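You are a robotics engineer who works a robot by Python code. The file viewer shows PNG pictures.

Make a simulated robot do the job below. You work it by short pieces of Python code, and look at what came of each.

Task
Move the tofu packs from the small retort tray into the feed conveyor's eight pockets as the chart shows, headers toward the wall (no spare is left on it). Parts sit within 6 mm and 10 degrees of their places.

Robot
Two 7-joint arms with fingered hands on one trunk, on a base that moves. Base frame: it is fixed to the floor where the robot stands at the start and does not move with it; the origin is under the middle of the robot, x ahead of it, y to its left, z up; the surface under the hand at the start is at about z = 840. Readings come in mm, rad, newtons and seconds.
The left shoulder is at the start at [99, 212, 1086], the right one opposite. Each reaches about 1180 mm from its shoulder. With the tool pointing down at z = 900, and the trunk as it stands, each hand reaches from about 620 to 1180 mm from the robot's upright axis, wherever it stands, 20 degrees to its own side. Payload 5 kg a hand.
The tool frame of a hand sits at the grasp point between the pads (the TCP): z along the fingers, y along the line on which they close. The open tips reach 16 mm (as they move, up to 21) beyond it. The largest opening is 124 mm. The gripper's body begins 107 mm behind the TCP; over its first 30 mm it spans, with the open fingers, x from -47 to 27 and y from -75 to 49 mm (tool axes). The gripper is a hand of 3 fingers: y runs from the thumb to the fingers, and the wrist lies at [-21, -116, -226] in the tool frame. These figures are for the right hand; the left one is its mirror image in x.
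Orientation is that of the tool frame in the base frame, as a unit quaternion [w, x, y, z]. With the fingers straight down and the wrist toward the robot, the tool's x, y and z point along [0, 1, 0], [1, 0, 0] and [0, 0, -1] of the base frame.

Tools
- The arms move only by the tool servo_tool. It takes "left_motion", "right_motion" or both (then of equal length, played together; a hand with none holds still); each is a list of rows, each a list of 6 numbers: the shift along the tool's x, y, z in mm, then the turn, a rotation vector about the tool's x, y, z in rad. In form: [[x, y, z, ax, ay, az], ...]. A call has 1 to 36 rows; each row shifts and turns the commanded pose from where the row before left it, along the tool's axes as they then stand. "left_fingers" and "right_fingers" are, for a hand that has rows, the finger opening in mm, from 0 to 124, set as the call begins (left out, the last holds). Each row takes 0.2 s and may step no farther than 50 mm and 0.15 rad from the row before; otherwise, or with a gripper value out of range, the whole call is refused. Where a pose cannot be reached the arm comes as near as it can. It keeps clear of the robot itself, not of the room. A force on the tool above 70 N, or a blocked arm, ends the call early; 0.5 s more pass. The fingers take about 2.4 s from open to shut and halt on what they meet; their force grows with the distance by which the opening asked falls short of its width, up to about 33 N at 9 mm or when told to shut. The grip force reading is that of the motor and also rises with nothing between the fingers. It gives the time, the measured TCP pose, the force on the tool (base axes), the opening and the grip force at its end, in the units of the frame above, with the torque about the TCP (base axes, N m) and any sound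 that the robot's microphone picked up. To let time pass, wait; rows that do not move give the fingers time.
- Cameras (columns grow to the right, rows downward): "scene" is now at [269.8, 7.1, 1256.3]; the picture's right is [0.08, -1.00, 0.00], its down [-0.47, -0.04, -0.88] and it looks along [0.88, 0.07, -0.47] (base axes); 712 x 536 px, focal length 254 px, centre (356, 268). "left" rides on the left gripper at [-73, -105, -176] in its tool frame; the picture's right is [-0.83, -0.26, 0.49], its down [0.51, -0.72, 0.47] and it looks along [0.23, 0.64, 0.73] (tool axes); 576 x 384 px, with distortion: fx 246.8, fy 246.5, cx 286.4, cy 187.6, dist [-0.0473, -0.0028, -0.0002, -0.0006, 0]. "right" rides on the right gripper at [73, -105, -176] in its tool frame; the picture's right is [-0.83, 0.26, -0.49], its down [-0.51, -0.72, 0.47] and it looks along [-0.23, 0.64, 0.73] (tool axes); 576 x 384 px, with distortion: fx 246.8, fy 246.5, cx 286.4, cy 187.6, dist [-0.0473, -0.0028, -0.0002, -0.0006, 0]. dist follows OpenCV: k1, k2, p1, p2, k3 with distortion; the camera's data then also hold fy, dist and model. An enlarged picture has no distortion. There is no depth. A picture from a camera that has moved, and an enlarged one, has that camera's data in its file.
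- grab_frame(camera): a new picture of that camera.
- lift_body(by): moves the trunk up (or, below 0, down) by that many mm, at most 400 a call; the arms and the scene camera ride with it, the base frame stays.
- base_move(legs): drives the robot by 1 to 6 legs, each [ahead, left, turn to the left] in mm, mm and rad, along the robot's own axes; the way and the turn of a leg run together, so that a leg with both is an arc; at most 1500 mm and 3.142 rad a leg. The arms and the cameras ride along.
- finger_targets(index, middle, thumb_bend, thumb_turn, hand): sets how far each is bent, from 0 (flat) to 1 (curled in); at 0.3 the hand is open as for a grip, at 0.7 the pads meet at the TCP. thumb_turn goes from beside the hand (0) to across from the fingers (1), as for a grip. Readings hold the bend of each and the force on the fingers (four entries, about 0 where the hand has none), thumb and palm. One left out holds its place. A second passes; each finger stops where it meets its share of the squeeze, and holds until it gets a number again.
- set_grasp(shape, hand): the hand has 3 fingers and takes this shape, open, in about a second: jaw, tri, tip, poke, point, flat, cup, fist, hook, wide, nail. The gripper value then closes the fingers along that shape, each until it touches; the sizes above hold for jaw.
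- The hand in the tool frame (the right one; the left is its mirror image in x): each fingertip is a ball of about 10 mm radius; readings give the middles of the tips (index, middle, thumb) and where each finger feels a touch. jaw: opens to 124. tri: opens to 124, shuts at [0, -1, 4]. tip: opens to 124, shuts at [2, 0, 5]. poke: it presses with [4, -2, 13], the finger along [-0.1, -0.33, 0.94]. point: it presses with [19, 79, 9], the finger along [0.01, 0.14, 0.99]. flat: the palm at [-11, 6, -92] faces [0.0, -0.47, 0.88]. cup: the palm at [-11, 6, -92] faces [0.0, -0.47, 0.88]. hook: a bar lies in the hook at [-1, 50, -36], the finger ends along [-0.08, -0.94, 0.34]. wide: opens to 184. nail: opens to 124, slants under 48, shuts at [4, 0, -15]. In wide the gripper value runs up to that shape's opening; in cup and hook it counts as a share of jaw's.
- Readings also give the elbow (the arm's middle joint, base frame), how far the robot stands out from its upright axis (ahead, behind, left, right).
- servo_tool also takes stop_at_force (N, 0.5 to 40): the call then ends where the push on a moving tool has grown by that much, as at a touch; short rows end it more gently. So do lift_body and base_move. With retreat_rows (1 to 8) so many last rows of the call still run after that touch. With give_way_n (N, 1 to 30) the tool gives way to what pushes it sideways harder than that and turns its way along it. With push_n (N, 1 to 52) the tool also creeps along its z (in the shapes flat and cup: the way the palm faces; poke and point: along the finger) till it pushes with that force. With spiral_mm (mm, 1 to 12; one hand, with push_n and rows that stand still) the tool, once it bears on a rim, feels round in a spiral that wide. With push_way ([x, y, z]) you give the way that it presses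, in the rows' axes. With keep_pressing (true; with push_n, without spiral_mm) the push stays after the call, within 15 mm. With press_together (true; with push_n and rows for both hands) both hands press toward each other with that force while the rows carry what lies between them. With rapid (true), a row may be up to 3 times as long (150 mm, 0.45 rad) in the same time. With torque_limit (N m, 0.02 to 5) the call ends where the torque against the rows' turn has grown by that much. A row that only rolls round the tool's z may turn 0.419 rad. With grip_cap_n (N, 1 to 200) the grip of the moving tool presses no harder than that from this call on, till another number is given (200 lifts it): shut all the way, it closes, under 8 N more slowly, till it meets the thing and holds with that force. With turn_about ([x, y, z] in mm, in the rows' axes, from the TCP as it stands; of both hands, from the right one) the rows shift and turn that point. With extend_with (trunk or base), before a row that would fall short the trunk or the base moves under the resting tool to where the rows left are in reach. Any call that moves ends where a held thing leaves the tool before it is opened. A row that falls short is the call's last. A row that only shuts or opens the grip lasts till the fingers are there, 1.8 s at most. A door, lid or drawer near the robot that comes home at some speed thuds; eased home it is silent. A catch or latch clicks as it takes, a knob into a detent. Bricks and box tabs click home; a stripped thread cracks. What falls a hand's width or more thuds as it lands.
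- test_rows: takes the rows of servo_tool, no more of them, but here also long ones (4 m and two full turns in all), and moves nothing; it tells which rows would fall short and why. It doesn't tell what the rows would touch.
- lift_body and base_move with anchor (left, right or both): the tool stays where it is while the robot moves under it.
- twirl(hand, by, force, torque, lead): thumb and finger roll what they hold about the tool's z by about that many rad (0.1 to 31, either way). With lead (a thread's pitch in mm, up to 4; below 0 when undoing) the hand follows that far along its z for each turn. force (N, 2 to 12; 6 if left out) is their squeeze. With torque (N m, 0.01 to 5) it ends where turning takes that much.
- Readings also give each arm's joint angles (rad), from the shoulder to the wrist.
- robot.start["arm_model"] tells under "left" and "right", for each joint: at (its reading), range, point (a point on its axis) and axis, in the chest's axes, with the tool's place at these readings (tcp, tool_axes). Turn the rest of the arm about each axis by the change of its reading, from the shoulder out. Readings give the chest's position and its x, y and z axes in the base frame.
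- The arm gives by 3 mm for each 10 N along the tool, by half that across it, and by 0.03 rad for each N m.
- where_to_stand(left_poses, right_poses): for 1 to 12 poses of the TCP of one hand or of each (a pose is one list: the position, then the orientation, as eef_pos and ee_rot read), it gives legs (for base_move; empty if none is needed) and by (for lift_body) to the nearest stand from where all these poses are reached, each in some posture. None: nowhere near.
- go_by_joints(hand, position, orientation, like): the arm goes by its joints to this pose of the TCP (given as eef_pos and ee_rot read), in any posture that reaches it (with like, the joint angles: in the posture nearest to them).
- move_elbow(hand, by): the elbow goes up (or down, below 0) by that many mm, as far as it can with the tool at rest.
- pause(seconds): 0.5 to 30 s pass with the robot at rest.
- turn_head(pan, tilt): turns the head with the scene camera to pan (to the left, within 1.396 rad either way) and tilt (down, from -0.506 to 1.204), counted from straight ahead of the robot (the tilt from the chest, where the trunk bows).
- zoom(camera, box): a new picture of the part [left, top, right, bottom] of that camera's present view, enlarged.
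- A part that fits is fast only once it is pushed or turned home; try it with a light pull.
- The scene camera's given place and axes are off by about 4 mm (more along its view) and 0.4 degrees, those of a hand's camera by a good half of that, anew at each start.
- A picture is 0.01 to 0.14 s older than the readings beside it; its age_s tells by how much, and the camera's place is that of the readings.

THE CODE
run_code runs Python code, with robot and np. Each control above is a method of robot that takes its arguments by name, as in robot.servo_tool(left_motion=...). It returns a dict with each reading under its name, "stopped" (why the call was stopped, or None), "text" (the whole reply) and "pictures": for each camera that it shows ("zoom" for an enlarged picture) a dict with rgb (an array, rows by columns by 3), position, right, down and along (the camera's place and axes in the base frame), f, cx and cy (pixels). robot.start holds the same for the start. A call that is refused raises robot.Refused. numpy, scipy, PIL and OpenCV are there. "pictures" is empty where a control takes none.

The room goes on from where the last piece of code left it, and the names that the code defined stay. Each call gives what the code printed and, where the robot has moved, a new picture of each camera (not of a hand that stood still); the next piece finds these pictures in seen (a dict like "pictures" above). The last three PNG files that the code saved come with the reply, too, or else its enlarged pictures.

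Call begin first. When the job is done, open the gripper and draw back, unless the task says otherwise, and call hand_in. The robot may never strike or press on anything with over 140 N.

Request:
begin()

```text
The code runs in /workdir/runs/start0.
clock: 0.0
left_eef_pos: [563.9, 582.8, 1107.4]
left_ee_rot: [0.0, 0.707, 0.707, 0.0]
left_wrist_force: [0.1, 0.6, 0.3]
left_torque: [-0.02, 0.03, 0.0]
left_grip_width: 123.6
left_gripper_force: 0.2
left_shape: jaw
left_bend: [0.3, 0.3, 0.3, 0.97]
left_finger forces: [0.1, 0.0, 0.0, 0.1, 0.0, 0.0]
left_fingertips: [[-9.1, 71.0, 4.0], [16.0, 71.7, 4.9], [-0.4, -72.5, 1.8]]
left_joint angles: [0.771, 1.398, 0.602, 1.939, 1.461, -1.707, 0.271]
left_elbow: [139.4, 688.1, 1026.3]
right_eef_pos: [596.9, 68.8, 1150.3]
right_ee_rot: [0.0, 0.708, 0.707, 0.0]
right_wrist_force: [0.0, 0.0, -0.5]
right_torque: [0.01, 0.0, 0.01]
right_grip_width: 123.3
right_gripper_force: 0.1
right_shape: jaw
right_bend: [0.3, 0.3, 0.3, 0.97]
right_finger forces: [0.0, 0.0, 0.0, 0.0, 0.0, 0.0]
right_fingertips: [[9.3, 70.8, 4.2], [-15.8, 72.0, 5.1], [-0.4, -72.5, 1.4]]
right_joint angles: [2.412, 0.368, -1.098, 2.037, 1.316, -2.011, 1.513]
right_elbow: [543.2, -354.5, 1198.6]
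trunk travel left (down, up): [-275.0, 288.0]
robot x, y, heading: [-3.4, -2.1, -0.002]
stands out: [693.0, 297.0, 764.0, 438.0]
chest position: [81.4, 0.6, 1098.2]
chest axes: [[0.8074, 0.0, -0.59], [0.0, 1.0, 0.0], [0.59, 0.0, 0.8074]]
head pan, tilt: [0.077, 0.49]
at 0 s; pictures: scene, right, left
```

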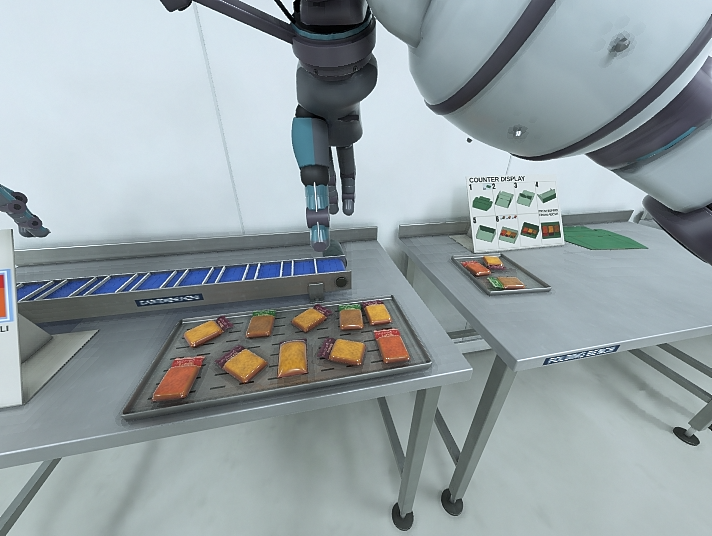

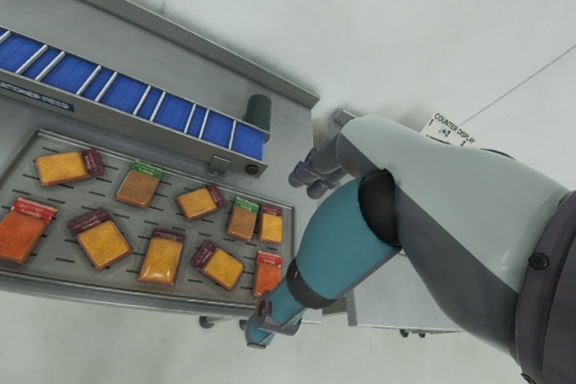

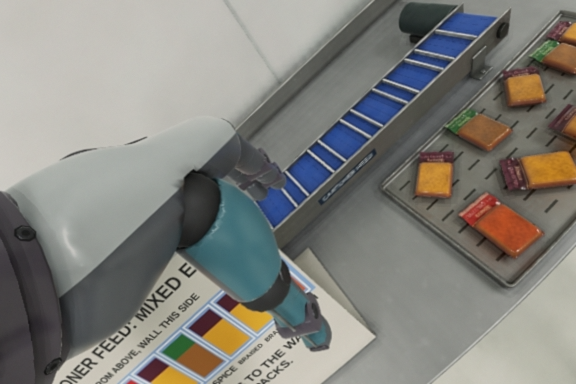

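```python
import numpy as np, cv2
from PIL import Image
print(robot.start.keys())
for k,p in robot.start['pictures'].items():
    print(k,{a:b for a,b in p.items() if a!='rgb'})
print(robot.start['arm_model'])
r=robot.zoom(camera='scene',box=[100,230,440,440])
r=robot.zoom(camera='left',box=[80,220,400,384])
```

```text
dict_keys(['stopped', 'text', 'clock', 'left_eef_pos', 'left_ee_rot', 'left_wrist_force', 'left_torque', 'left_grip_width', 'left_gripper_force', 'left_shape', 'left_bend', 'left_finger forces', 'left_fingertips', 'left_joint angles', 'left_elbow', 'right_eef_pos', 'right_ee_rot', 'right_wrist_force', 'right_torque', 'right_grip_width', 'right_gripper_force', 'right_shape', 'right_bend', 'right_finger forces', 'right_fingertips', 'right_joint angles', 'right_elbow', 'trunk travel left (down, up)', 'robot x, y, heading', 'stands out', 'chest position', 'chest axes', 'head pan, tilt', 'pictures', 'arm_model'])
scene {'position': array([ 269.8,    7.1, 1256.3]), 'right': array([ 0.077, -0.997,  0.   ]), 'down': array([-0.4696, -0.0363, -0.8821]), 'along': array([ 0.8795,  0.0679, -0.471 ]), 'f': 254.1, 'cx': 356.0, 'cy': 268.0, 'age_s': 0.047}
right {'position': array([ 492. ,  140.3, 1325. ]), 'right': array([ 0.2614, -0.8307,  0.4916]), 'down': array([-0.7209, -0.5067, -0.4729]), 'along': array([ 0.6419, -0.2307, -0.7313]), 'f': 246.8, 'cx': 286.4, 'cy': 187.6, 'fy': 246.5, 'dist': array([-0.0473, -0.0028, -0.0002, -0.0006,  0.    ]), 'model': 'radial', 'age_s': 0.024}
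left {'position': array([ 459.6,  509.7, 1283.1]), 'right': array([-0.2605, -0.8299, -0.4933]), 'down': array([-0.7214,  0.5069, -0.4718]), 'along': array([ 0.6416,  0.233 , -0.7308]), 'f': 246.8, 'cx': 286.4, 'cy': 187.6, 'fy': 246.5, 'dist': array([-0.0473, -0.0028, -0.0002, -0.0006,  0.    ]), 'model': 'radial', 'age_s': 0.05}
{'left': {'at': [0.77074, 1.39818, 0.60144, 1.93924, 1.46102, -1.70728, 0.26983], 'range': [[-1.15192, 2.96706], [-0.40143, 2.56563], [-2.56563, 2.56563], [0.03491, 2.51327], [-2.86234, 2.86234], [-2.00713, 2.00713], [-3.00197, 3.00197]], 'point': [[20.0, 127.9, 0.0], [20.0, 211.7, 0.0], [37.2, 353.1, -17.7], [84.5, 686.5, -24.0], [111.9, 683.4, 119.2], [155.8, 604.1, 405.5], [208.5, 604.1, 389.5]], 'axis': [[0.0, -1.0, 0.0], [0.7174, 0.0, 0.6967], [-0.1197, -0.9851, 0.1232], [0.9718, -0.1416, -0.1885], [-0.1464, 0.2641, -0.9533], [-0.0773, -0.9638, -0.2552], [-0.9571, 0.0001, 0.2897]], 'slides': [False, False, False, False, False, False, False], 'tcp': [382.4, 582.8, 291.7], 'tool_axes': [[0.0001, 1.0, 0.0], [0.8074, -0.0001, 0.5901], [0.5901, 0.0, -0.8074]]}, 'right': {'at': [2.41205, 0.36774, -1.09746, 2.03662, 1.31615, -2.00992, 1.51407], 'range': [[-1.15192, 2.96706], [-0.40143, 2.56563], [-2.56563, 2.56563], [0.03491, 2.51327], [-2.86234, 2.86234], [-2.00713, 2.00713], [-3.00197, 3.00197]], 'point': [[20.0, -128.0, 0.0], [20.0, -211.7, 0.0], [109.3, -263.3, 99.8], [313.0, -353.9, 352.3], [275.5, -224.4, 407.7], [157.6, 47.0, 459.3], [210.3, 47.0, 443.5]], 'axis': [[0.0, -1.0, 0.0], [0.7455, 0.0, -0.6665], [0.622, -0.3595, 0.6956], [-0.7728, -0.4253, 0.4711], [-0.3924, 0.9036, 0.1721], [0.2882, -0.0569, 0.9559], [0.9574, 0.0002, -0.2887]], 'slides': [False, False, False, False, False, False, False], 'tcp': [384.3, 68.4, 345.8], 'tool_axes':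 [[-0.0001, 1.0, 0.0002], [0.8067, -0.0001, 0.5909], [0.5909, 0.0002, -0.8067]]}}
at 0 s; pictures: 002_zoom.png, 003_zoom.png
```

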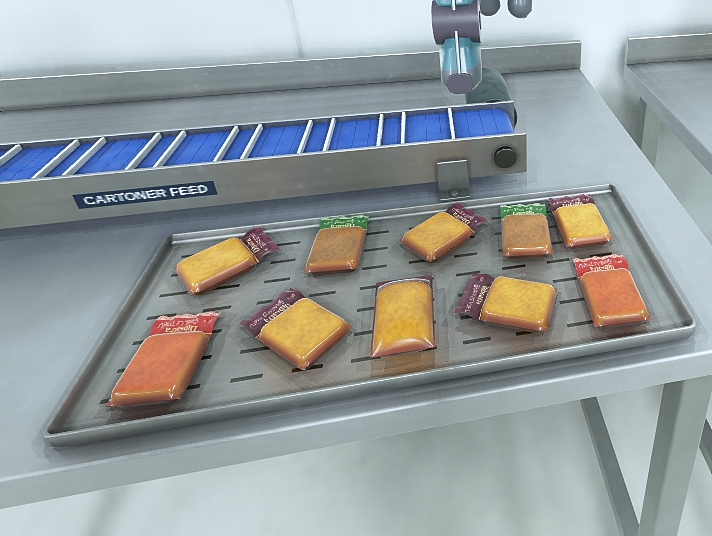

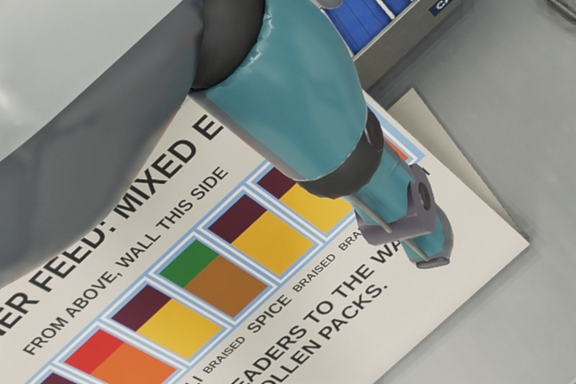

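```python
def save(p,name):
    Image.fromarray(p['rgb']).save(name)
r=robot.turn_head(pan=0.8,tilt=0.5)
print(r['text'])
r=robot.grab_frame(camera='scene'); save(r['pictures']['scene'],'a.png')
```

```text
clock: 1.5
left_eef_pos: [563.9, 582.7, 1107.4]
left_ee_rot: [0.0, 0.707, 0.707, 0.0]
left_wrist_force: [0.3, -0.5, -0.1]
left_torque: [-0.05, 0.0, 0.02]
left_grip_width: 123.6
left_gripper_force: 0.1
left_shape: jaw
left_bend: [0.3, 0.3, 0.3, 0.97]
left_finger forces: [0.1, 0.0, 0.0, 0.0, 0.0, 0.0]
left_fingertips: [[-9.1, 71.0, 4.0], [16.0, 71.7, 4.9], [-0.4, -72.5, 1.8]]
left_joint angles: [0.771, 1.398, 0.602, 1.939, 1.461, -1.707, 0.271]
left_elbow: [139.4, 688.1, 1026.3]
right_eef_pos: [596.9, 68.8, 1150.3]
right_ee_rot: [0.0, 0.708, 0.707, 0.0]
right_wrist_force: [0.7, -0.1, 0.0]
right_torque: [0.0, -0.01, 0.04]
right_grip_width: 123.7
right_gripper_force: 0.0
right_shape: jaw
right_bend: [0.3, 0.3, 0.3, 0.97]
right_finger forces: [0.1, 0.1, 0.0, 0.1, 0.0, 0.1]
right_fingertips: [[9.3, 70.8, 4.2], [-15.8, 72.0, 5.1], [-0.4, -72.5, 1.4]]
right_joint angles: [2.412, 0.368, -1.098, 2.037, 1.316, -2.011, 1.513]
right_elbow: [543.2, -354.5, 1198.6]
trunk travel left (down, up): [-275.0, 288.0]
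robot x, y, heading: [-3.4, -2.1, -0.002]
stands out: [693.0, 297.0, 764.0, 438.0]
chest position: [81.4, 0.6, 1098.2]
chest axes: [[0.8074, 0.0, -0.59], [0.0, 1.0, 0.0], [0.59, 0.0, 0.8074]]
head pan, tilt: [0.799, 0.499]
at 1 s; pictures: scene, a.png
```

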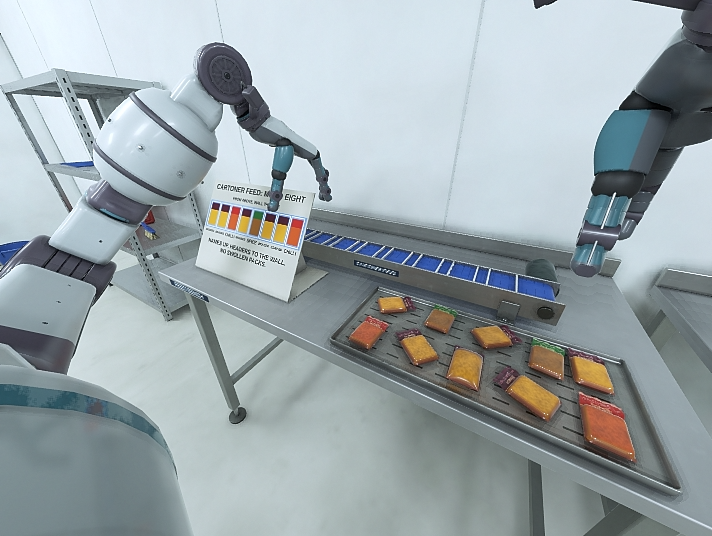

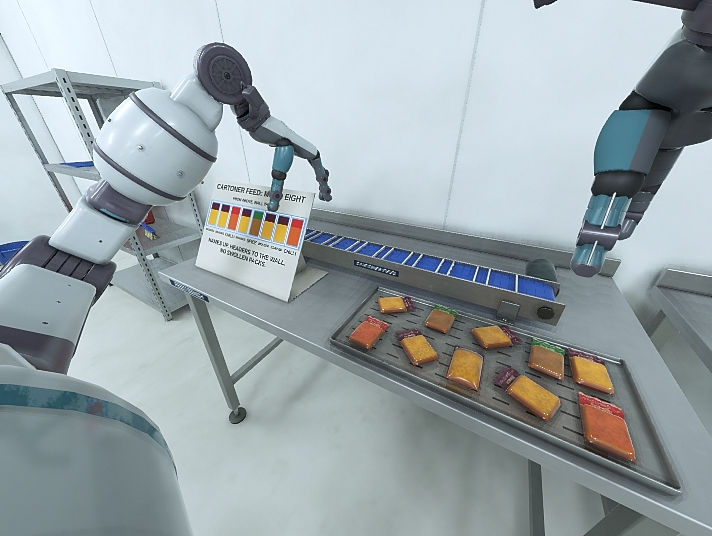

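```python
r=robot.zoom(camera='scene',box=[180,175,330,295])
r=robot.zoom(camera='scene',box=[290,190,590,340])
r=robot.zoom(camera='scene',box=[330,270,690,490])
```

```text
at 1 s; pictures: 007_zoom.png, 008_zoom.png, 009_zoom.png
```

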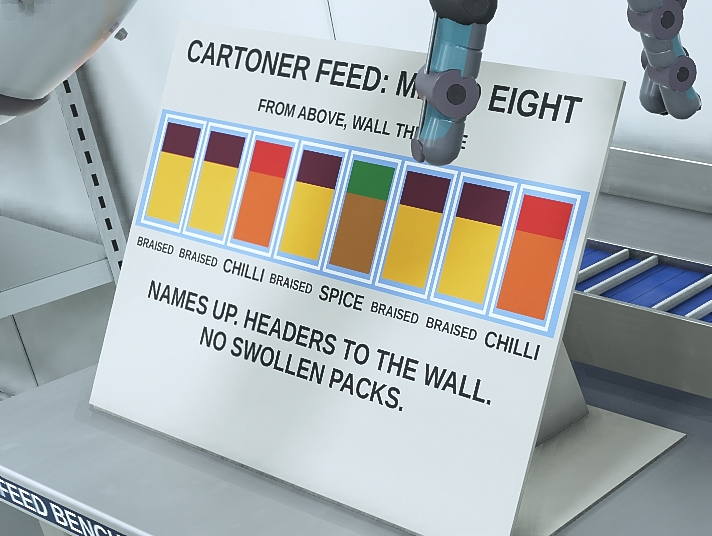

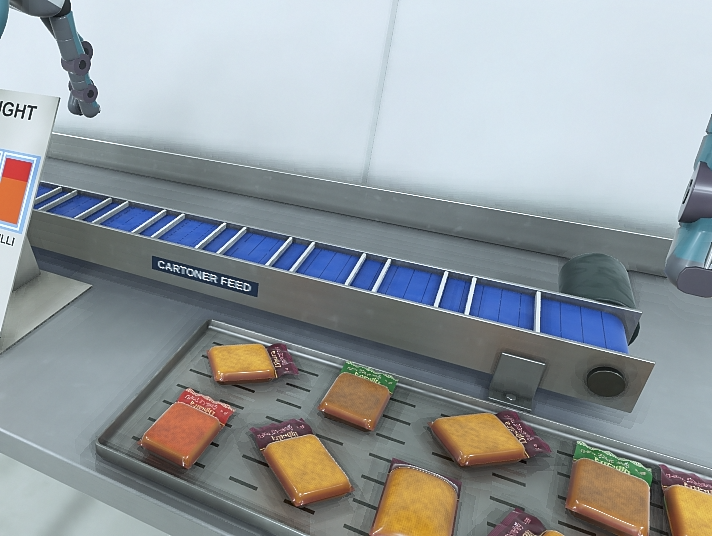

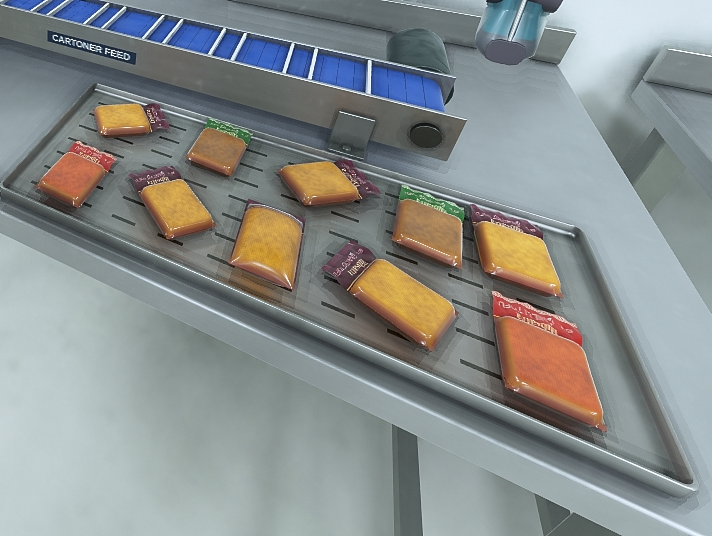

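```python
from scipy.spatial.transform import Rotation as Rot
def ray(p,u,v):
    fx=p['f']; fy=p.get('fy',fx)
    if 'dist' in p and p['dist'] is not None:
        K=np.array([[fx,0,p['cx']],[0,fy,p['cy']],[0,0,1.]])
        x,y=cv2.undistortPoints(np.array([[[u,v]]],float),K,np.array(p['dist'],float))[0,0]
    else:
        x=(u-p['cx'])/fx; y=(v-p['cy'])/fy
    d=np.array(p['along'])+x*np.array(p['right'])+y*np.array(p['down'])
    return np.array(p['position'],float),d/np.linalg.norm(d)
def onz(p,u,v,z):
    o,d=ray(p,u,v); return o+d*(z-o[2])/d[2]
def proj(p,P):
    P=np.asarray(P,float); D=P-np.array(p['position'])
    zc=D@np.array(p['along']); x=D@np.array(p['right'])/zc; y=D@np.array(p['down'])/zc
    fx=p['f']; fy=p.get('fy',fx)
    if 'dist' in p and p['dist'] is not None:
        k1,k2,p1,p2,k3=p['dist']; r2=x*x+y*y
        s=1+k1*r2+k2*r2*r2+k3*r2**3
        bad=(r2>3.5)|(zc<=0)
        x,y=x*s+2*p1*x*y+p2*(r2+2*x*x), y*s+p1*(r2+2*y*y)+2*p2*x*y
        x=np.where(bad,-99,x)
    else:
        x=np.where(zc<=0,-99,x)
    return np.stack([x*fx+p['cx'],y*fy+p['cy']],-1)
def tri(obs):
    A=np.zeros((3,3)); b=np.zeros(3); R=[]
    for p,u,v in obs:
        o,d=ray(p,u,v); M=np.eye(3)-np.outer(d,d); A+=M; b+=M@o; R.append((M,o))
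    X=np.linalg.solve(A,b)
    return X,[float(np.linalg.norm(M@(X-o))) for M,o in R]
def ortho(p,x0,x1,y0,y1,z,s=2.0,grid=50):
    # top view: up = +x, right = -y
    H=int((x1-x0)*s); W=int((y1-y0)*s)
    xs=x1-(np.arange(H)+.5)/s; ys=y1-(np.arange(W)+.5)/s
    X,Y=np.meshgrid(xs,ys,indexing='ij')
    uv=proj(p,np.stack([X,Y,np.full_like(X,z)],-1)).astype(np.float32)
    im=cv2.remap(np.ascontiguousarray(p['rgb']),uv[...,0],uv[...,1],cv2.INTER_CUBIC)
    if grid:
        ov=im.copy()
        for x in np.arange(np.ceil(x0/grid)*grid,x1,grid):
            r=int((x1-x)*s); cv2.line(ov,(0,r),(W,r),(0,255,255),1)
        for y in np.arange(np.ceil(y0/grid)*grid,y1,grid):
            c=int((y1-y)*s); cv2.line(ov,(c,0),(c,H),(0,255,255),1)
        im=cv2.addWeighted(ov,.35,im,.65,0)
        for x in np.arange(np.ceil(x0/grid)*grid,x1,grid):
            r=int((x1-x)*s); cv2.putText(im,str(int(x)),(2,r-2),0,.4,(255,255,0),1)
        for y in np.arange(np.ceil(y0/grid)*grid,y1,grid):
            c=int((y1-y)*s); cv2.putText(im,str(int(y)),(c+2,12),0,.4,(255,255,0),1)
    return im
def sv(im,name): Image.fromarray(im).save(name)
def zm(cam,box): return robot.zoom(camera=cam,box=[float(b) for b in box])['pictures']['zoom']
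z1=zm('scene',[340,280,480,385]); z2=zm('scene',[440,310,580,415]); z3=zm('scene',[510,335,680,470])
print({a:b for a,b in z1.items() if a!='rgb'})
```

```text
{'position': array([ 242. ,   66. , 1255.5]), 'right': array([ 0.7166, -0.6975,  0.    ]), 'down': array([-0.3344, -0.3436, -0.8776]), 'along': array([ 0.6121,  0.6289, -0.4794]), 'f': 1292.1, 'cx': 81.4, 'cy': -60.0, 'age_s': 0.031}
at 1 s; pictures: 010_zoom.png, 011_zoom.png, 012_zoom.png
```

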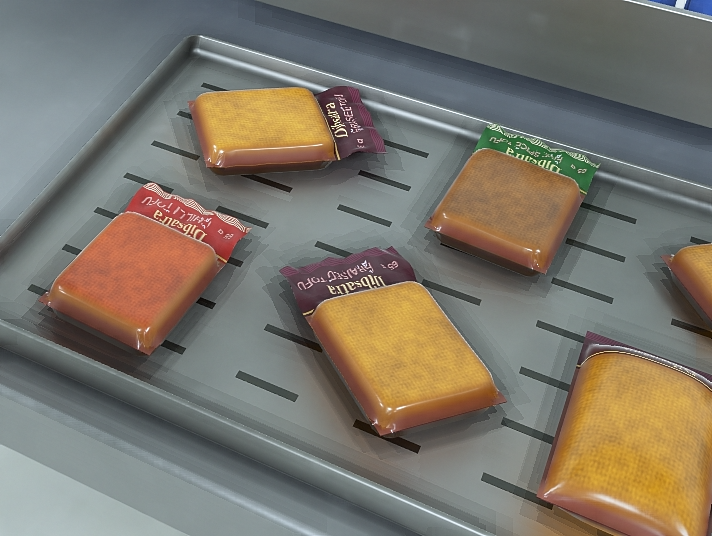

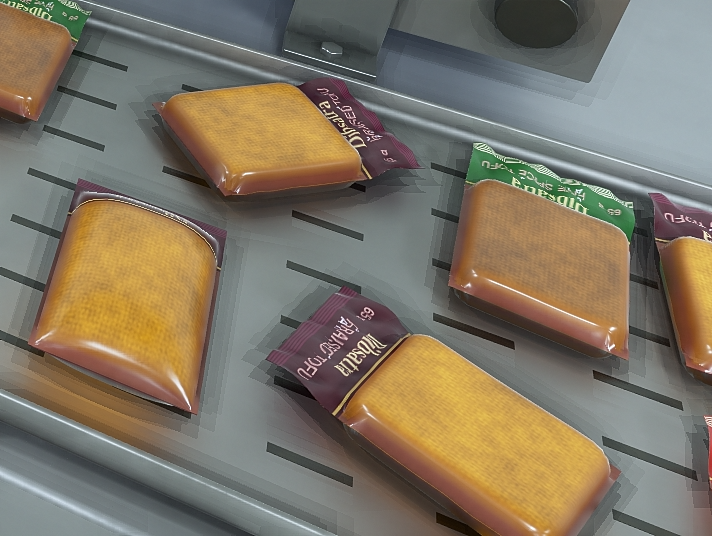

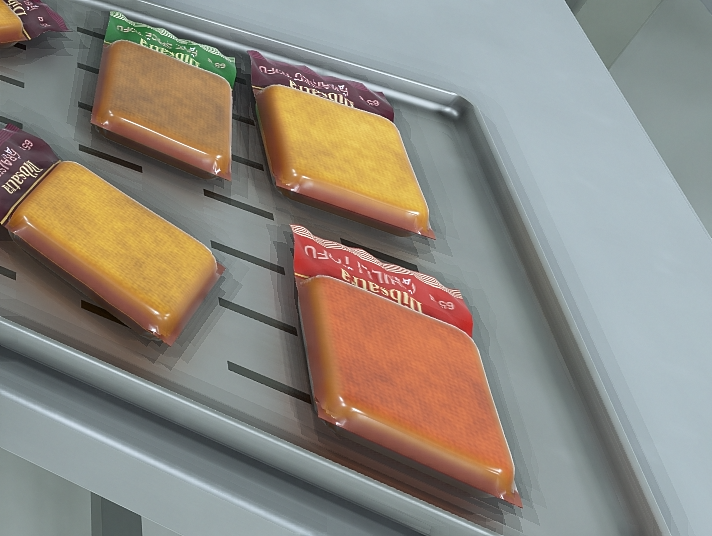

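```python
S0=robot.start['pictures']
sc=robot.grab_frame(camera='scene')['pictures']['scene']
zA=zm('scene',[320,250,700,520])
sv(ortho(zA,450,950,-150,480,858,s=1.6),'a.png')
sv(ortho(S0['right'],450,950,-150,480,858,s=1.6),'b.png')
sv(ortho(S0['left'],450,950,-150,800,858,s=1.2),'c.png')
```

```text
at 1 s; pictures: a.png, b.png, c.png
```

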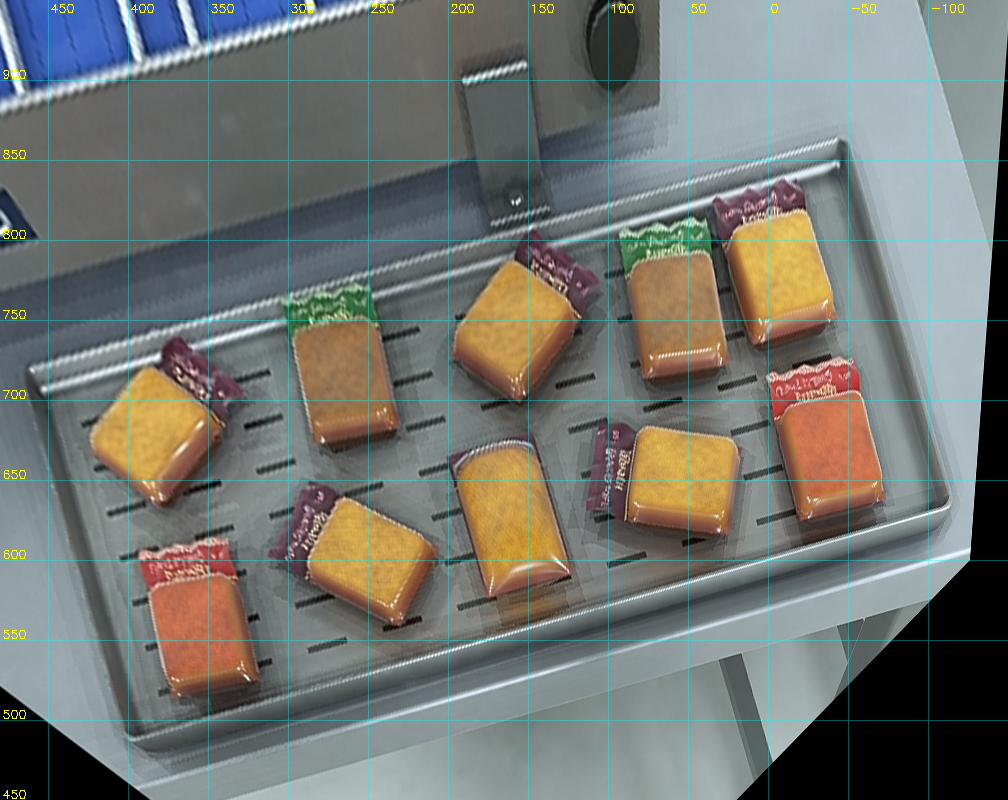

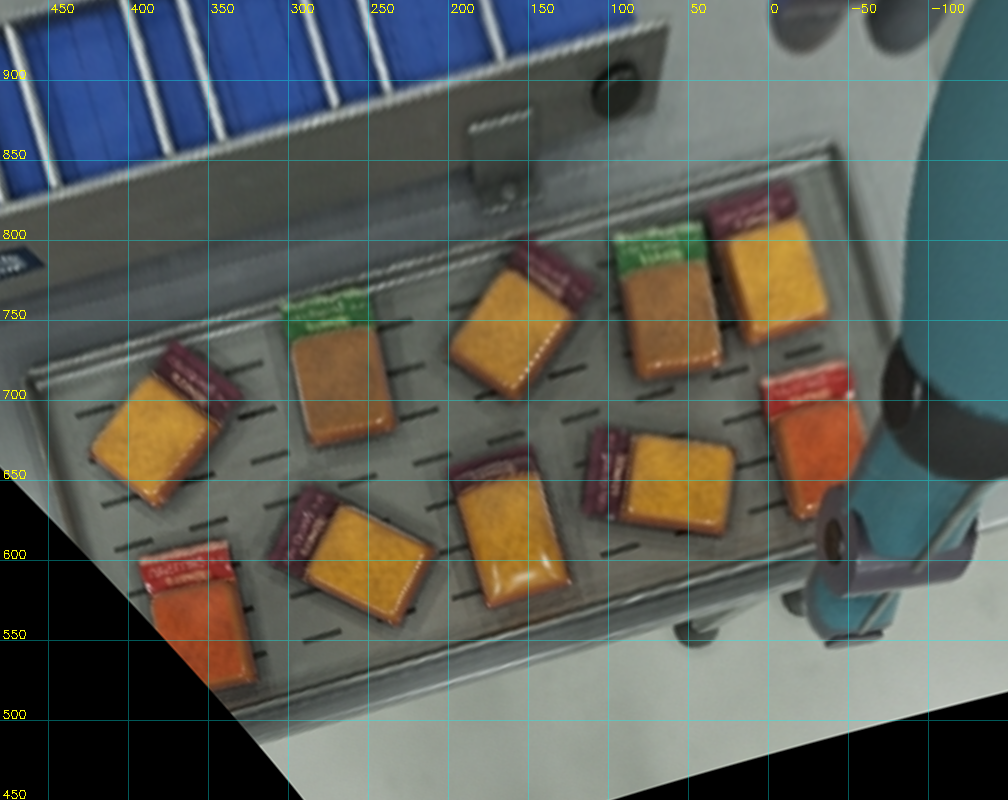

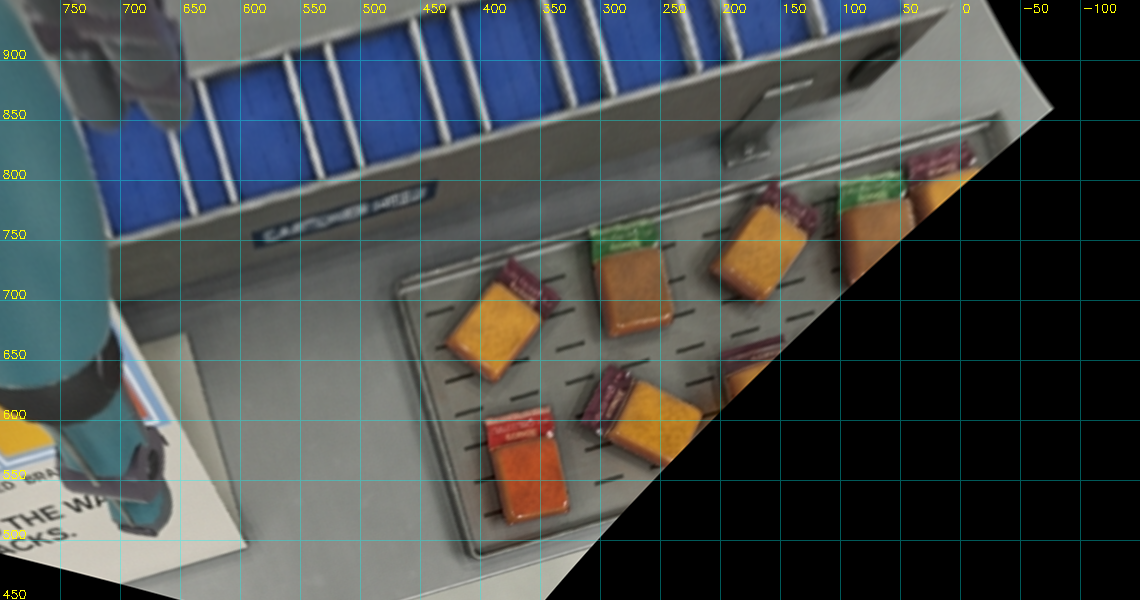

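```python
def show(r,hand=None):
    keys=['stopped','clock']
    for h in ([hand] if hand else ['left','right']):
        keys+=[h+'_eef_pos',h+'_ee_rot',h+'_wrist_force',h+'_grip_width',h+'_gripper_force',h+'_finger forces',h+'_joint angles',h+'_elbow']
    keys+=['robot x, y, heading','trunk travel left (down, up)','chest position']
    print('; '.join(f"{k}={np.round(r[k],3).tolist() if isinstance(r.get(k),(list,np.ndarray)) else r.get(k)}" for k in keys))
r=robot.lift_body(by=250); print(r['text'])
r=robot.turn_head(pan=0.5,tilt=0.7)
```

```text
clock: 5.2
left_eef_pos: [565.5, 583.2, 1354.8]
left_ee_rot: [-0.001, 0.707, 0.707, -0.002]
left_wrist_force: [0.1, -0.3, 0.3]
left_torque: [-0.01, 0.04, 0.0]
left_grip_width: 123.7
left_gripper_force: 0.0
left_shape: jaw
left_bend: [0.3, 0.3, 0.3, 0.97]
left_finger forces: [0.0, 0.0, 0.1, 0.0, 0.0, 0.0]
left_fingertips: [[-9.1, 71.0, 4.0], [16.0, 71.8, 4.7], [-0.4, -72.5, 1.8]]
left_joint angles: [0.581, 1.662, 0.145, 1.827, 1.609, -1.367, 0.276]
left_elbow: [56.9, 687.6, 1396.2]
right_eef_pos: [600.1, 69.2, 1397.7]
right_ee_rot: [-0.002, 0.707, 0.707, -0.002]
right_wrist_force: [0.6, 0.2, -0.7]
right_torque: [-0.01, 0.02, -0.01]
right_grip_width: 123.7
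right_gripper_force: 0.0
right_shape: jaw
right_bend: [0.3, 0.3, 0.3, 0.97]
right_finger forces: [0.0, 0.0, 0.0, 0.0, 0.0, 0.1]
right_fingertips: [[9.3, 70.8, 4.2], [-15.8, 72.0, 5.1], [-0.4, -72.5, 1.4]]
right_joint angles: [1.963, 0.34, -1.058, 1.913, 1.178, -2.007, 1.354]
right_elbow: [492.3, -343.7, 1413.9]
trunk travel left (down, up): [-525.0, 38.0]
robot x, y, heading: [-3.1, -2.0, -0.002]
stands out: [696.0, 260.0, 764.0, 425.0]
chest position: [18.1, 0.3, 1344.9]
chest axes: [[0.9632, -0.0003, -0.2686], [0.0002, 1.0, -0.0006], [0.2686, 0.0006, 0.9632]]
head pan, tilt: [0.799, 0.501]
at 6 s; pictures: scene, right, left
```

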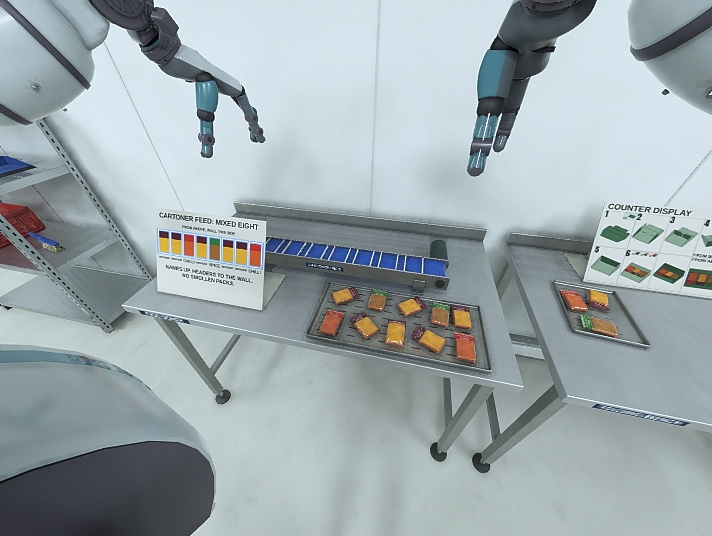

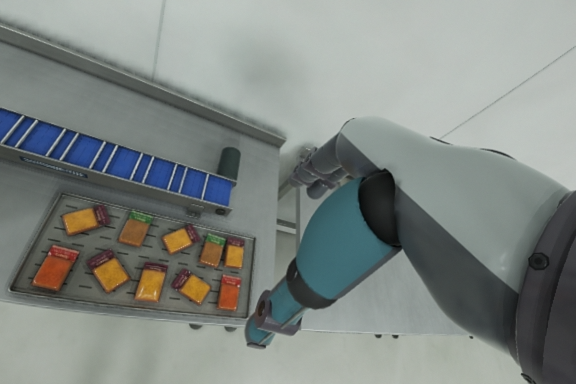

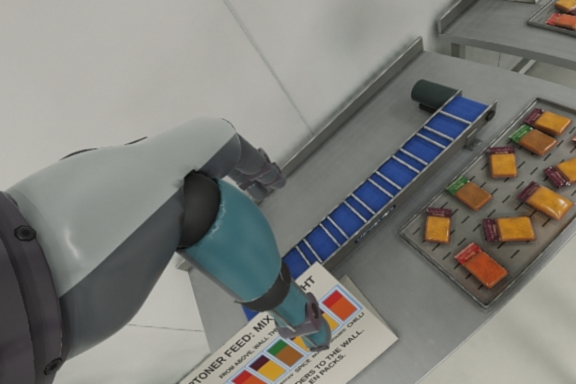

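```python
H1=dict(seen)
z=zm('scene',[540,190,712,360]); z=zm('scene',[0,120,200,330]); z=zm('scene',[140,190,300,320])
```

```text
at 6 s; pictures: 018_zoom.png, 019_zoom.png, 020_zoom.png
```

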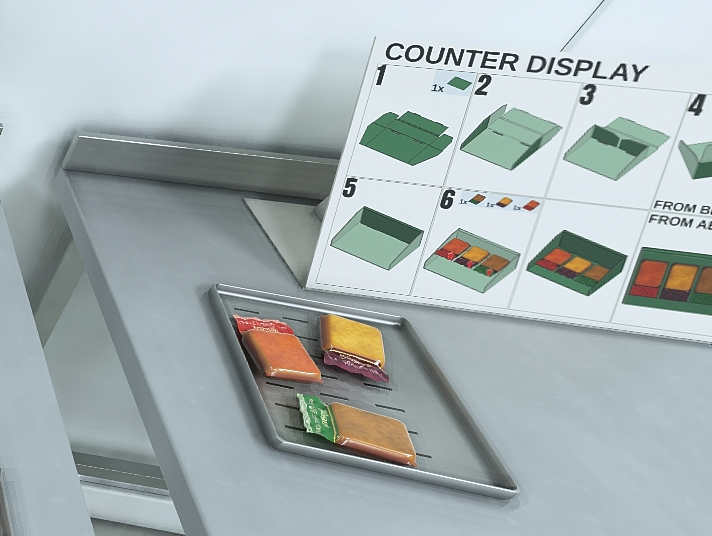

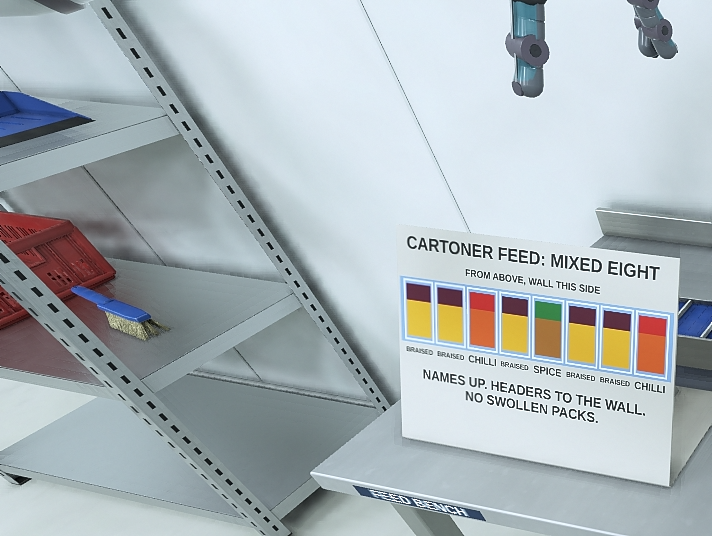

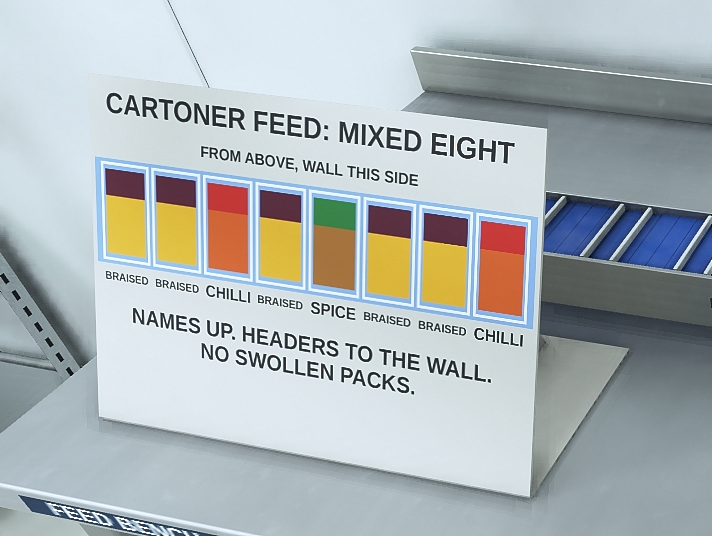

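```python
sv(ortho(H1['scene'],200,1400,-500,1400,840,s=0.6,grid=100),'a.png')
# chart corners: low view (sc) and high view (H1 scene)
def z2full(box,u,v,W=712,H=536):
    pass
zl=dict(position=sc['position'],right=sc['right'],down=sc['down'],along=sc['along'],f=sc['f'],cx=sc['cx'],cy=sc['cy'])
hi=H1['scene']
print('chart top right',tri([(zl,312,193),(z,547,128)]))
print('chart bottom right',tri([(zl,289,302),(z,530,497)]))
print('chart bottom left',tri([(zl,195,266),(z,99,417)]))
print('chart top left',tri([(zl,219,179),(z,90,73)]))
print('foot back right',tri([(zl,327,272),(z,628,348)]))
```

```text
chart top right (array([ 636.72967448,  632.08101674, 1109.45644729]), [3.845504866263984, 3.8455048662636346])
chart bottom right (array([503.07783281, 598.31546234, 841.04333874]), [1.530576950746559, 1.5305769507465192])
chart bottom left (array([ 382.9775376 , 1002.65175315,  843.53500917]), [0.8276297007056069, 0.8276297007055811])
chart top left (array([ 535.98597472, 1045.14297116, 1104.84453189]), [4.313262026424562, 4.313262026424715])
foot back right (array([675.18233699, 642.33938145, 851.09901597]), [2.3495644264097697, 2.3495644264098257])
at 6 s; pictures: a.png
```

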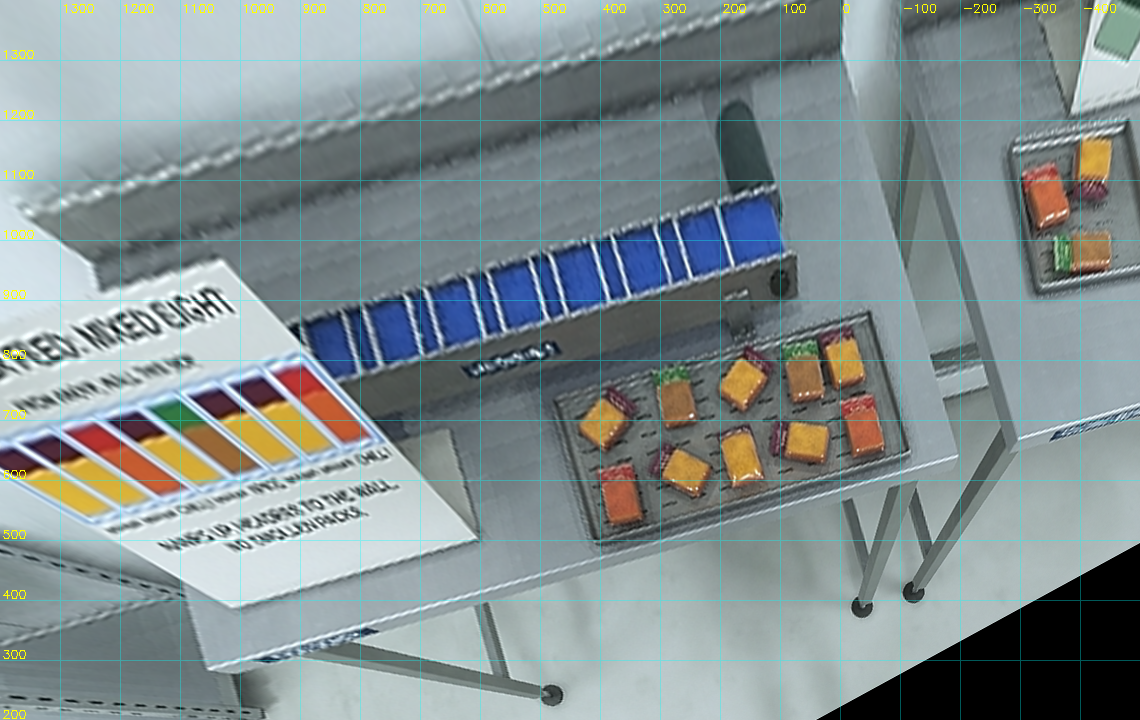

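```python
th=np.radians(15.5)
def setth(t):
    global th,U,V,B
    th=t; U=np.array([np.cos(th),np.sin(th),0]); V=np.array([-np.sin(th),np.cos(th),0]); B=np.array([U,V,[0,0,1]]).T
setth(th)
def W(u,v,z): return B@np.array([u,v,z],float)
def T(P): return np.asarray(P,float)@B
print('shelf foot',T(onz(sc,168,320,0)),T(onz(hi,110,331,0)), T(onz(hi,2,303,0)))
print('bench corners',T(onz(hi,122,305,840)),T(onz(hi,523,386,840)))
def q2R(q): return Rot.from_quat([q[1],q[2],q[3],q[0]]).as_matrix()
def R2q(R):
    q=Rot.from_matrix(R).as_quat(); return [q[3],q[0],q[1],q[2]]
R0=np.array([[0,1,0],[1,0,0],[0,0,-1.]]).T
def Rz(a): return Rot.from_rotvec([0,0,a]).as_matrix()
def Rdown(yaw_deg): # yaw of tool y from bench u, to the left
    return Rz(th+np.radians(yaw_deg))@R0
last=r
def upd(r):
    global last
    last=r; return r
def pose(h): return np.array(last[h+'_eef_pos'],float),q2R(last[h+'_ee_rot'])
def mkrows(p0,Ra,way,step=40,astep=0.12):
    rows=[]; p=p0.copy(); R=Ra.copy()
    for (p1,R1) in way:
        p1=np.asarray(p1,float)
        rv=Rot.from_matrix(R.T@R1).as_rotvec()
        n=int(max(1,np.ceil(np.linalg.norm(p1-p)/step),np.ceil(np.linalg.norm(rv)/astep)))
        d=(p1-p)/n; dr=rv/n
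        for i in range(n):
            rows.append([float(x) for x in np.r_[R.T@d,dr]]); R=R@Rot.from_rotvec(dr).as_matrix()
        p=p1; R=R1
    return rows
def mv(h,way,step=40,astep=0.12,fingers=None,test=False,**kw):
    p0,Ra=pose(h); rows=mkrows(p0,Ra,way,step,astep)
    if test:
        rows=mkrows(p0,Ra,way,max(step,60),max(astep,.2))
        return robot.test_rows(**{h+'_motion':rows})
    while rows:
        a={h+'_motion':rows[:36]}; rows=rows[36:]
        if fingers is not None: a[h+'_fingers']=float(fingers)
        r=upd(robot.servo_tool(**a,**kw))
        if r['stopped']: print('STOPPED',r['stopped']); break
    return r
def st(h=None,r=None):
    r=r or last
    for hh in ([h] if h else ['left','right']):
        p=T(r[hh+'_eef_pos']); R=B.T@q2R(r[hh+'_ee_rot'])
        print(hh,'uvz',np.round(p,1),'yaw',round(np.degrees(np.arctan2(R[1,1],R[0,1])),1),'zaxis',np.round(R[:,2],3),'F',np.round(T(r[hh+'_wrist_force']),1),'w',r[hh+'_grip_width'],'gf',r[hh+'_gripper_force'],'ff',r[hh+'_finger forces'],'\n   q',r[hh+'_joint angles'],'elbow',np.round(T(r[hh+'_elbow'])))
    print('   base',np.round(T([*r['robot x, y, heading'][:2],0])[:2]),round(np.degrees(r['robot x, y, heading'][2]-th),1),'chest',np.round(T(r['chest position'])),'trunk',r['trunk travel left (down, up)'],'t',r['clock'],'stopped',r['stopped'])
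st()
```

```text
shelf foot [ 822.71972981 1964.97974023    0.        ] [ 829.49112768 1961.51027398    0.        ] [ 849.33131836 3051.53269219    0.        ]
bench corners [554.84944602 935.3133471  840.        ] [ 565.25513292 -361.01723822  840.        ]
left uvz [ 699.6  410.2 1357.3] yaw -15.5 zaxis [-0.002 -0.001 -1.   ] F [-0.1  0.7 -0.1] w 123.7 gf 0.0 ff [0.0, 0.1, 0.0, 0.0, 0.0, 0.0] 
   q [0.579, 1.663, 0.147, 1.829, 1.609, -1.365, 0.276] elbow [ 236.  649. 1400.]
right uvz [ 594.6  -93.1 1400. ] yaw -15.5 zaxis [-0.001  0.002 -1.   ] F [-0.3 -1.1  1.4] w 123.7 gf 0.0 ff [0.0, 0.1, 0.0, 0.1, 0.0, 0.0] 
   q [1.965, 0.342, -1.058, 1.913, 1.178, -2.007, 1.354] elbow [ 382. -460. 1417.]
   base [-4. -1.] -15.6 chest [  16.   -4. 1346.] trunk [-525.0, 38.0] t 6.3 stopped None
at 6 s; pictures: none, as the robot has not moved
```

```python
d=W(-10,200,0)
r=upd(robot.base_move(legs=[[float(d[0]),float(d[1]),0.0],[0,0,float(th)]])); st()
r=upd(robot.turn_head(pan=0.0,tilt=0.6))
r=mv('left',[(W(820,760,1340),Rdown(0))]); st()
```

```text
left uvz [ 554.   782.8 1358. ] yaw -0.1 zaxis [ 0.001 -0.002 -1.   ] F [-0.7  0.5 -0.1] w 123.7 gf 0.1 ff [0.1, 0.0, 0.0, 0.0, 0.0, 0.0] 
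   q [0.581, 1.663, 0.147, 1.829, 1.609, -1.365, 0.276] elbow [  48.  887. 1399.]
right uvz [ 588.4  268.  1399.6] yaw -0.1 zaxis [ 0.  0. -1.] F [ 0.9 -0.4  0.5] w 123.7 gf 0.1 ff [0.0, 0.0, 0.0, 0.0, 0.0, 0.0] 
   q [1.965, 0.34, -1.056, 1.913, 1.178, -2.007, 1.354] elbow [ 479. -144. 1413.]
   base [-10. 204.] -0.1 chest [   6.  202. 1345.] trunk [-524.0, 39.0] t 10.1 stopped None
left uvz [ 824.   760.5 1340.3] yaw -0.1 zaxis [ 0.001 -0.002 -1.   ] F [-0.1 -0.5  0.2] w 123.8 gf 0.1 ff [0.0, 0.1, 0.1, 0.0, 0.0, 0.0] 
   q [-0.457, 2.281, 0.565, 1.164, 2.14, -0.881, 0.024] elbow [ 266.  762. 1563.]
right uvz [ 586.5  268.7 1401.5] yaw -0.1 zaxis [-0.001  0.002 -1.   ] F [-0.   0.3  0.8] w 123.7 gf 0.1 ff [0.0, 0.1, 0.0, 0.1, 0.0, 0.0] 
   q [1.963, 0.342, -1.058, 1.913, 1.178, -2.007, 1.354] elbow [ 484. -143. 1416.]
   base [-10. 203.] -0.1 chest [   6.  201. 1345.] trunk [-524.0, 39.0] t 14.2 stopped None
at 14 s; pictures: scene, right, left
```

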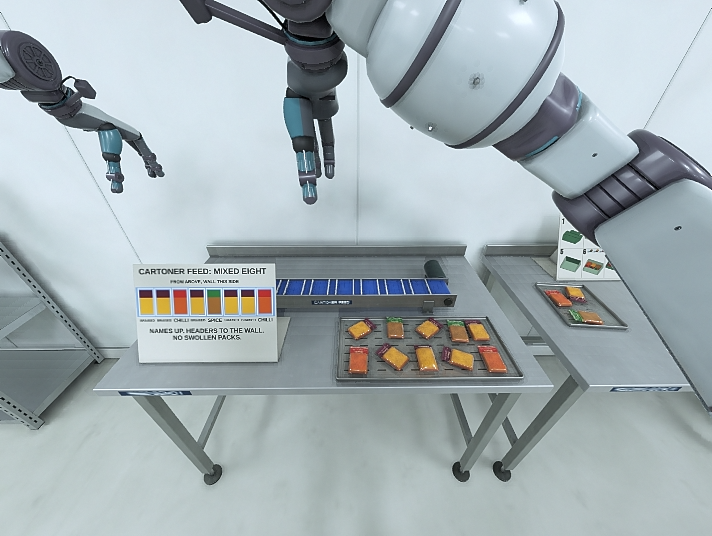

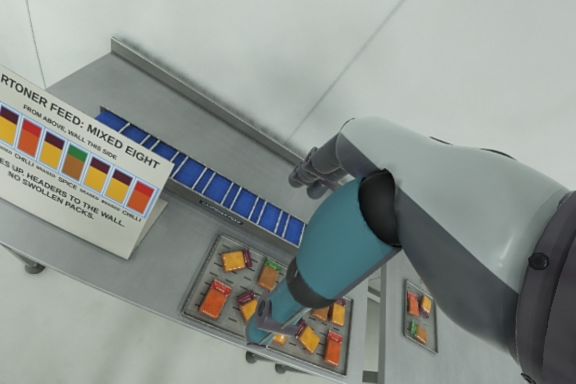

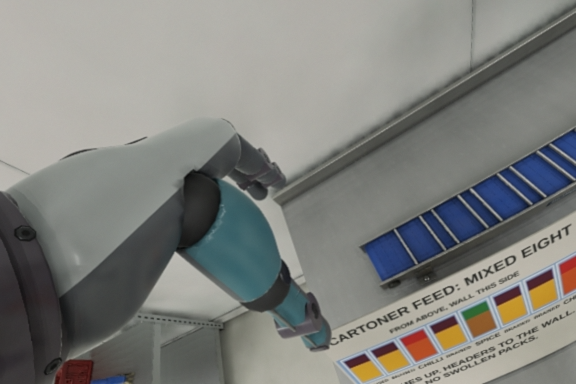

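```python
def orthoT(p,u0,u1,v0,v1,z,s=2.0,grid=50):
    H=int((u1-u0)*s); Wd=int((v1-v0)*s)
    us=u1-(np.arange(H)+.5)/s; vs=v1-(np.arange(Wd)+.5)/s
    X,Y=np.meshgrid(us,vs,indexing='ij')
    P=np.stack([X,Y,np.full_like(X,z)],-1)@B.T
    uv=proj(p,P).astype(np.float32)
    im=cv2.remap(np.ascontiguousarray(p['rgb']),uv[...,0],uv[...,1],cv2.INTER_CUBIC)
    if grid:
        ov=im.copy()
        for x in np.arange(np.ceil(u0/grid)*grid,u1,grid):
            r=int((u1-x)*s); cv2.line(ov,(0,r),(Wd,r),(0,255,255),1)
        for y in np.arange(np.ceil(v0/grid)*grid,v1,grid):
            c=int((v1-y)*s); cv2.line(ov,(c,0),(c,H),(0,255,255),1)
        im=cv2.addWeighted(ov,.3,im,.7,0)
        for x in np.arange(np.ceil(u0/grid)*grid,u1,grid):
            r=int((u1-x)*s); cv2.putText(im,str(int(x)),(2,r-2),0,.4,(255,255,0),1)
        for y in np.arange(np.ceil(v0/grid)*grid,v1,grid):
            c=int((v1-y)*s); cv2.putText(im,str(int(y)),(c+2,12),0,.4,(255,255,0),1)
    return im
def zat(cam,P,half,p=None):
    # zoom on bench-frame point P, half width in px
    p=p or robot.grab_frame(camera=cam)['pictures'][cam]
    u,v=proj(p,W(*P)); Hh,Ww=p['rgb'].shape[:2]; hv=half*Hh/Ww
    u=np.clip(u,half,Ww-half); v=np.clip(v,hv,Hh-hv)
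    return zm(cam,[u-half,v-hv,u+half,v+hv])
zL=zm('left',[340,110,576,300]); zR=zm('right',[85,95,315,255]); zS=zm('scene',[270,230,470,380])
ims=[orthoT(p,820,1020,-150,820,925,s=1.4) for p in (zL,zR,zS,S0['right'],S0['left'])]
sv(np.vstack(ims),'a.png'); save(zL,'b.png')
```

```text
at 14 s; pictures: a.png, b.png
```

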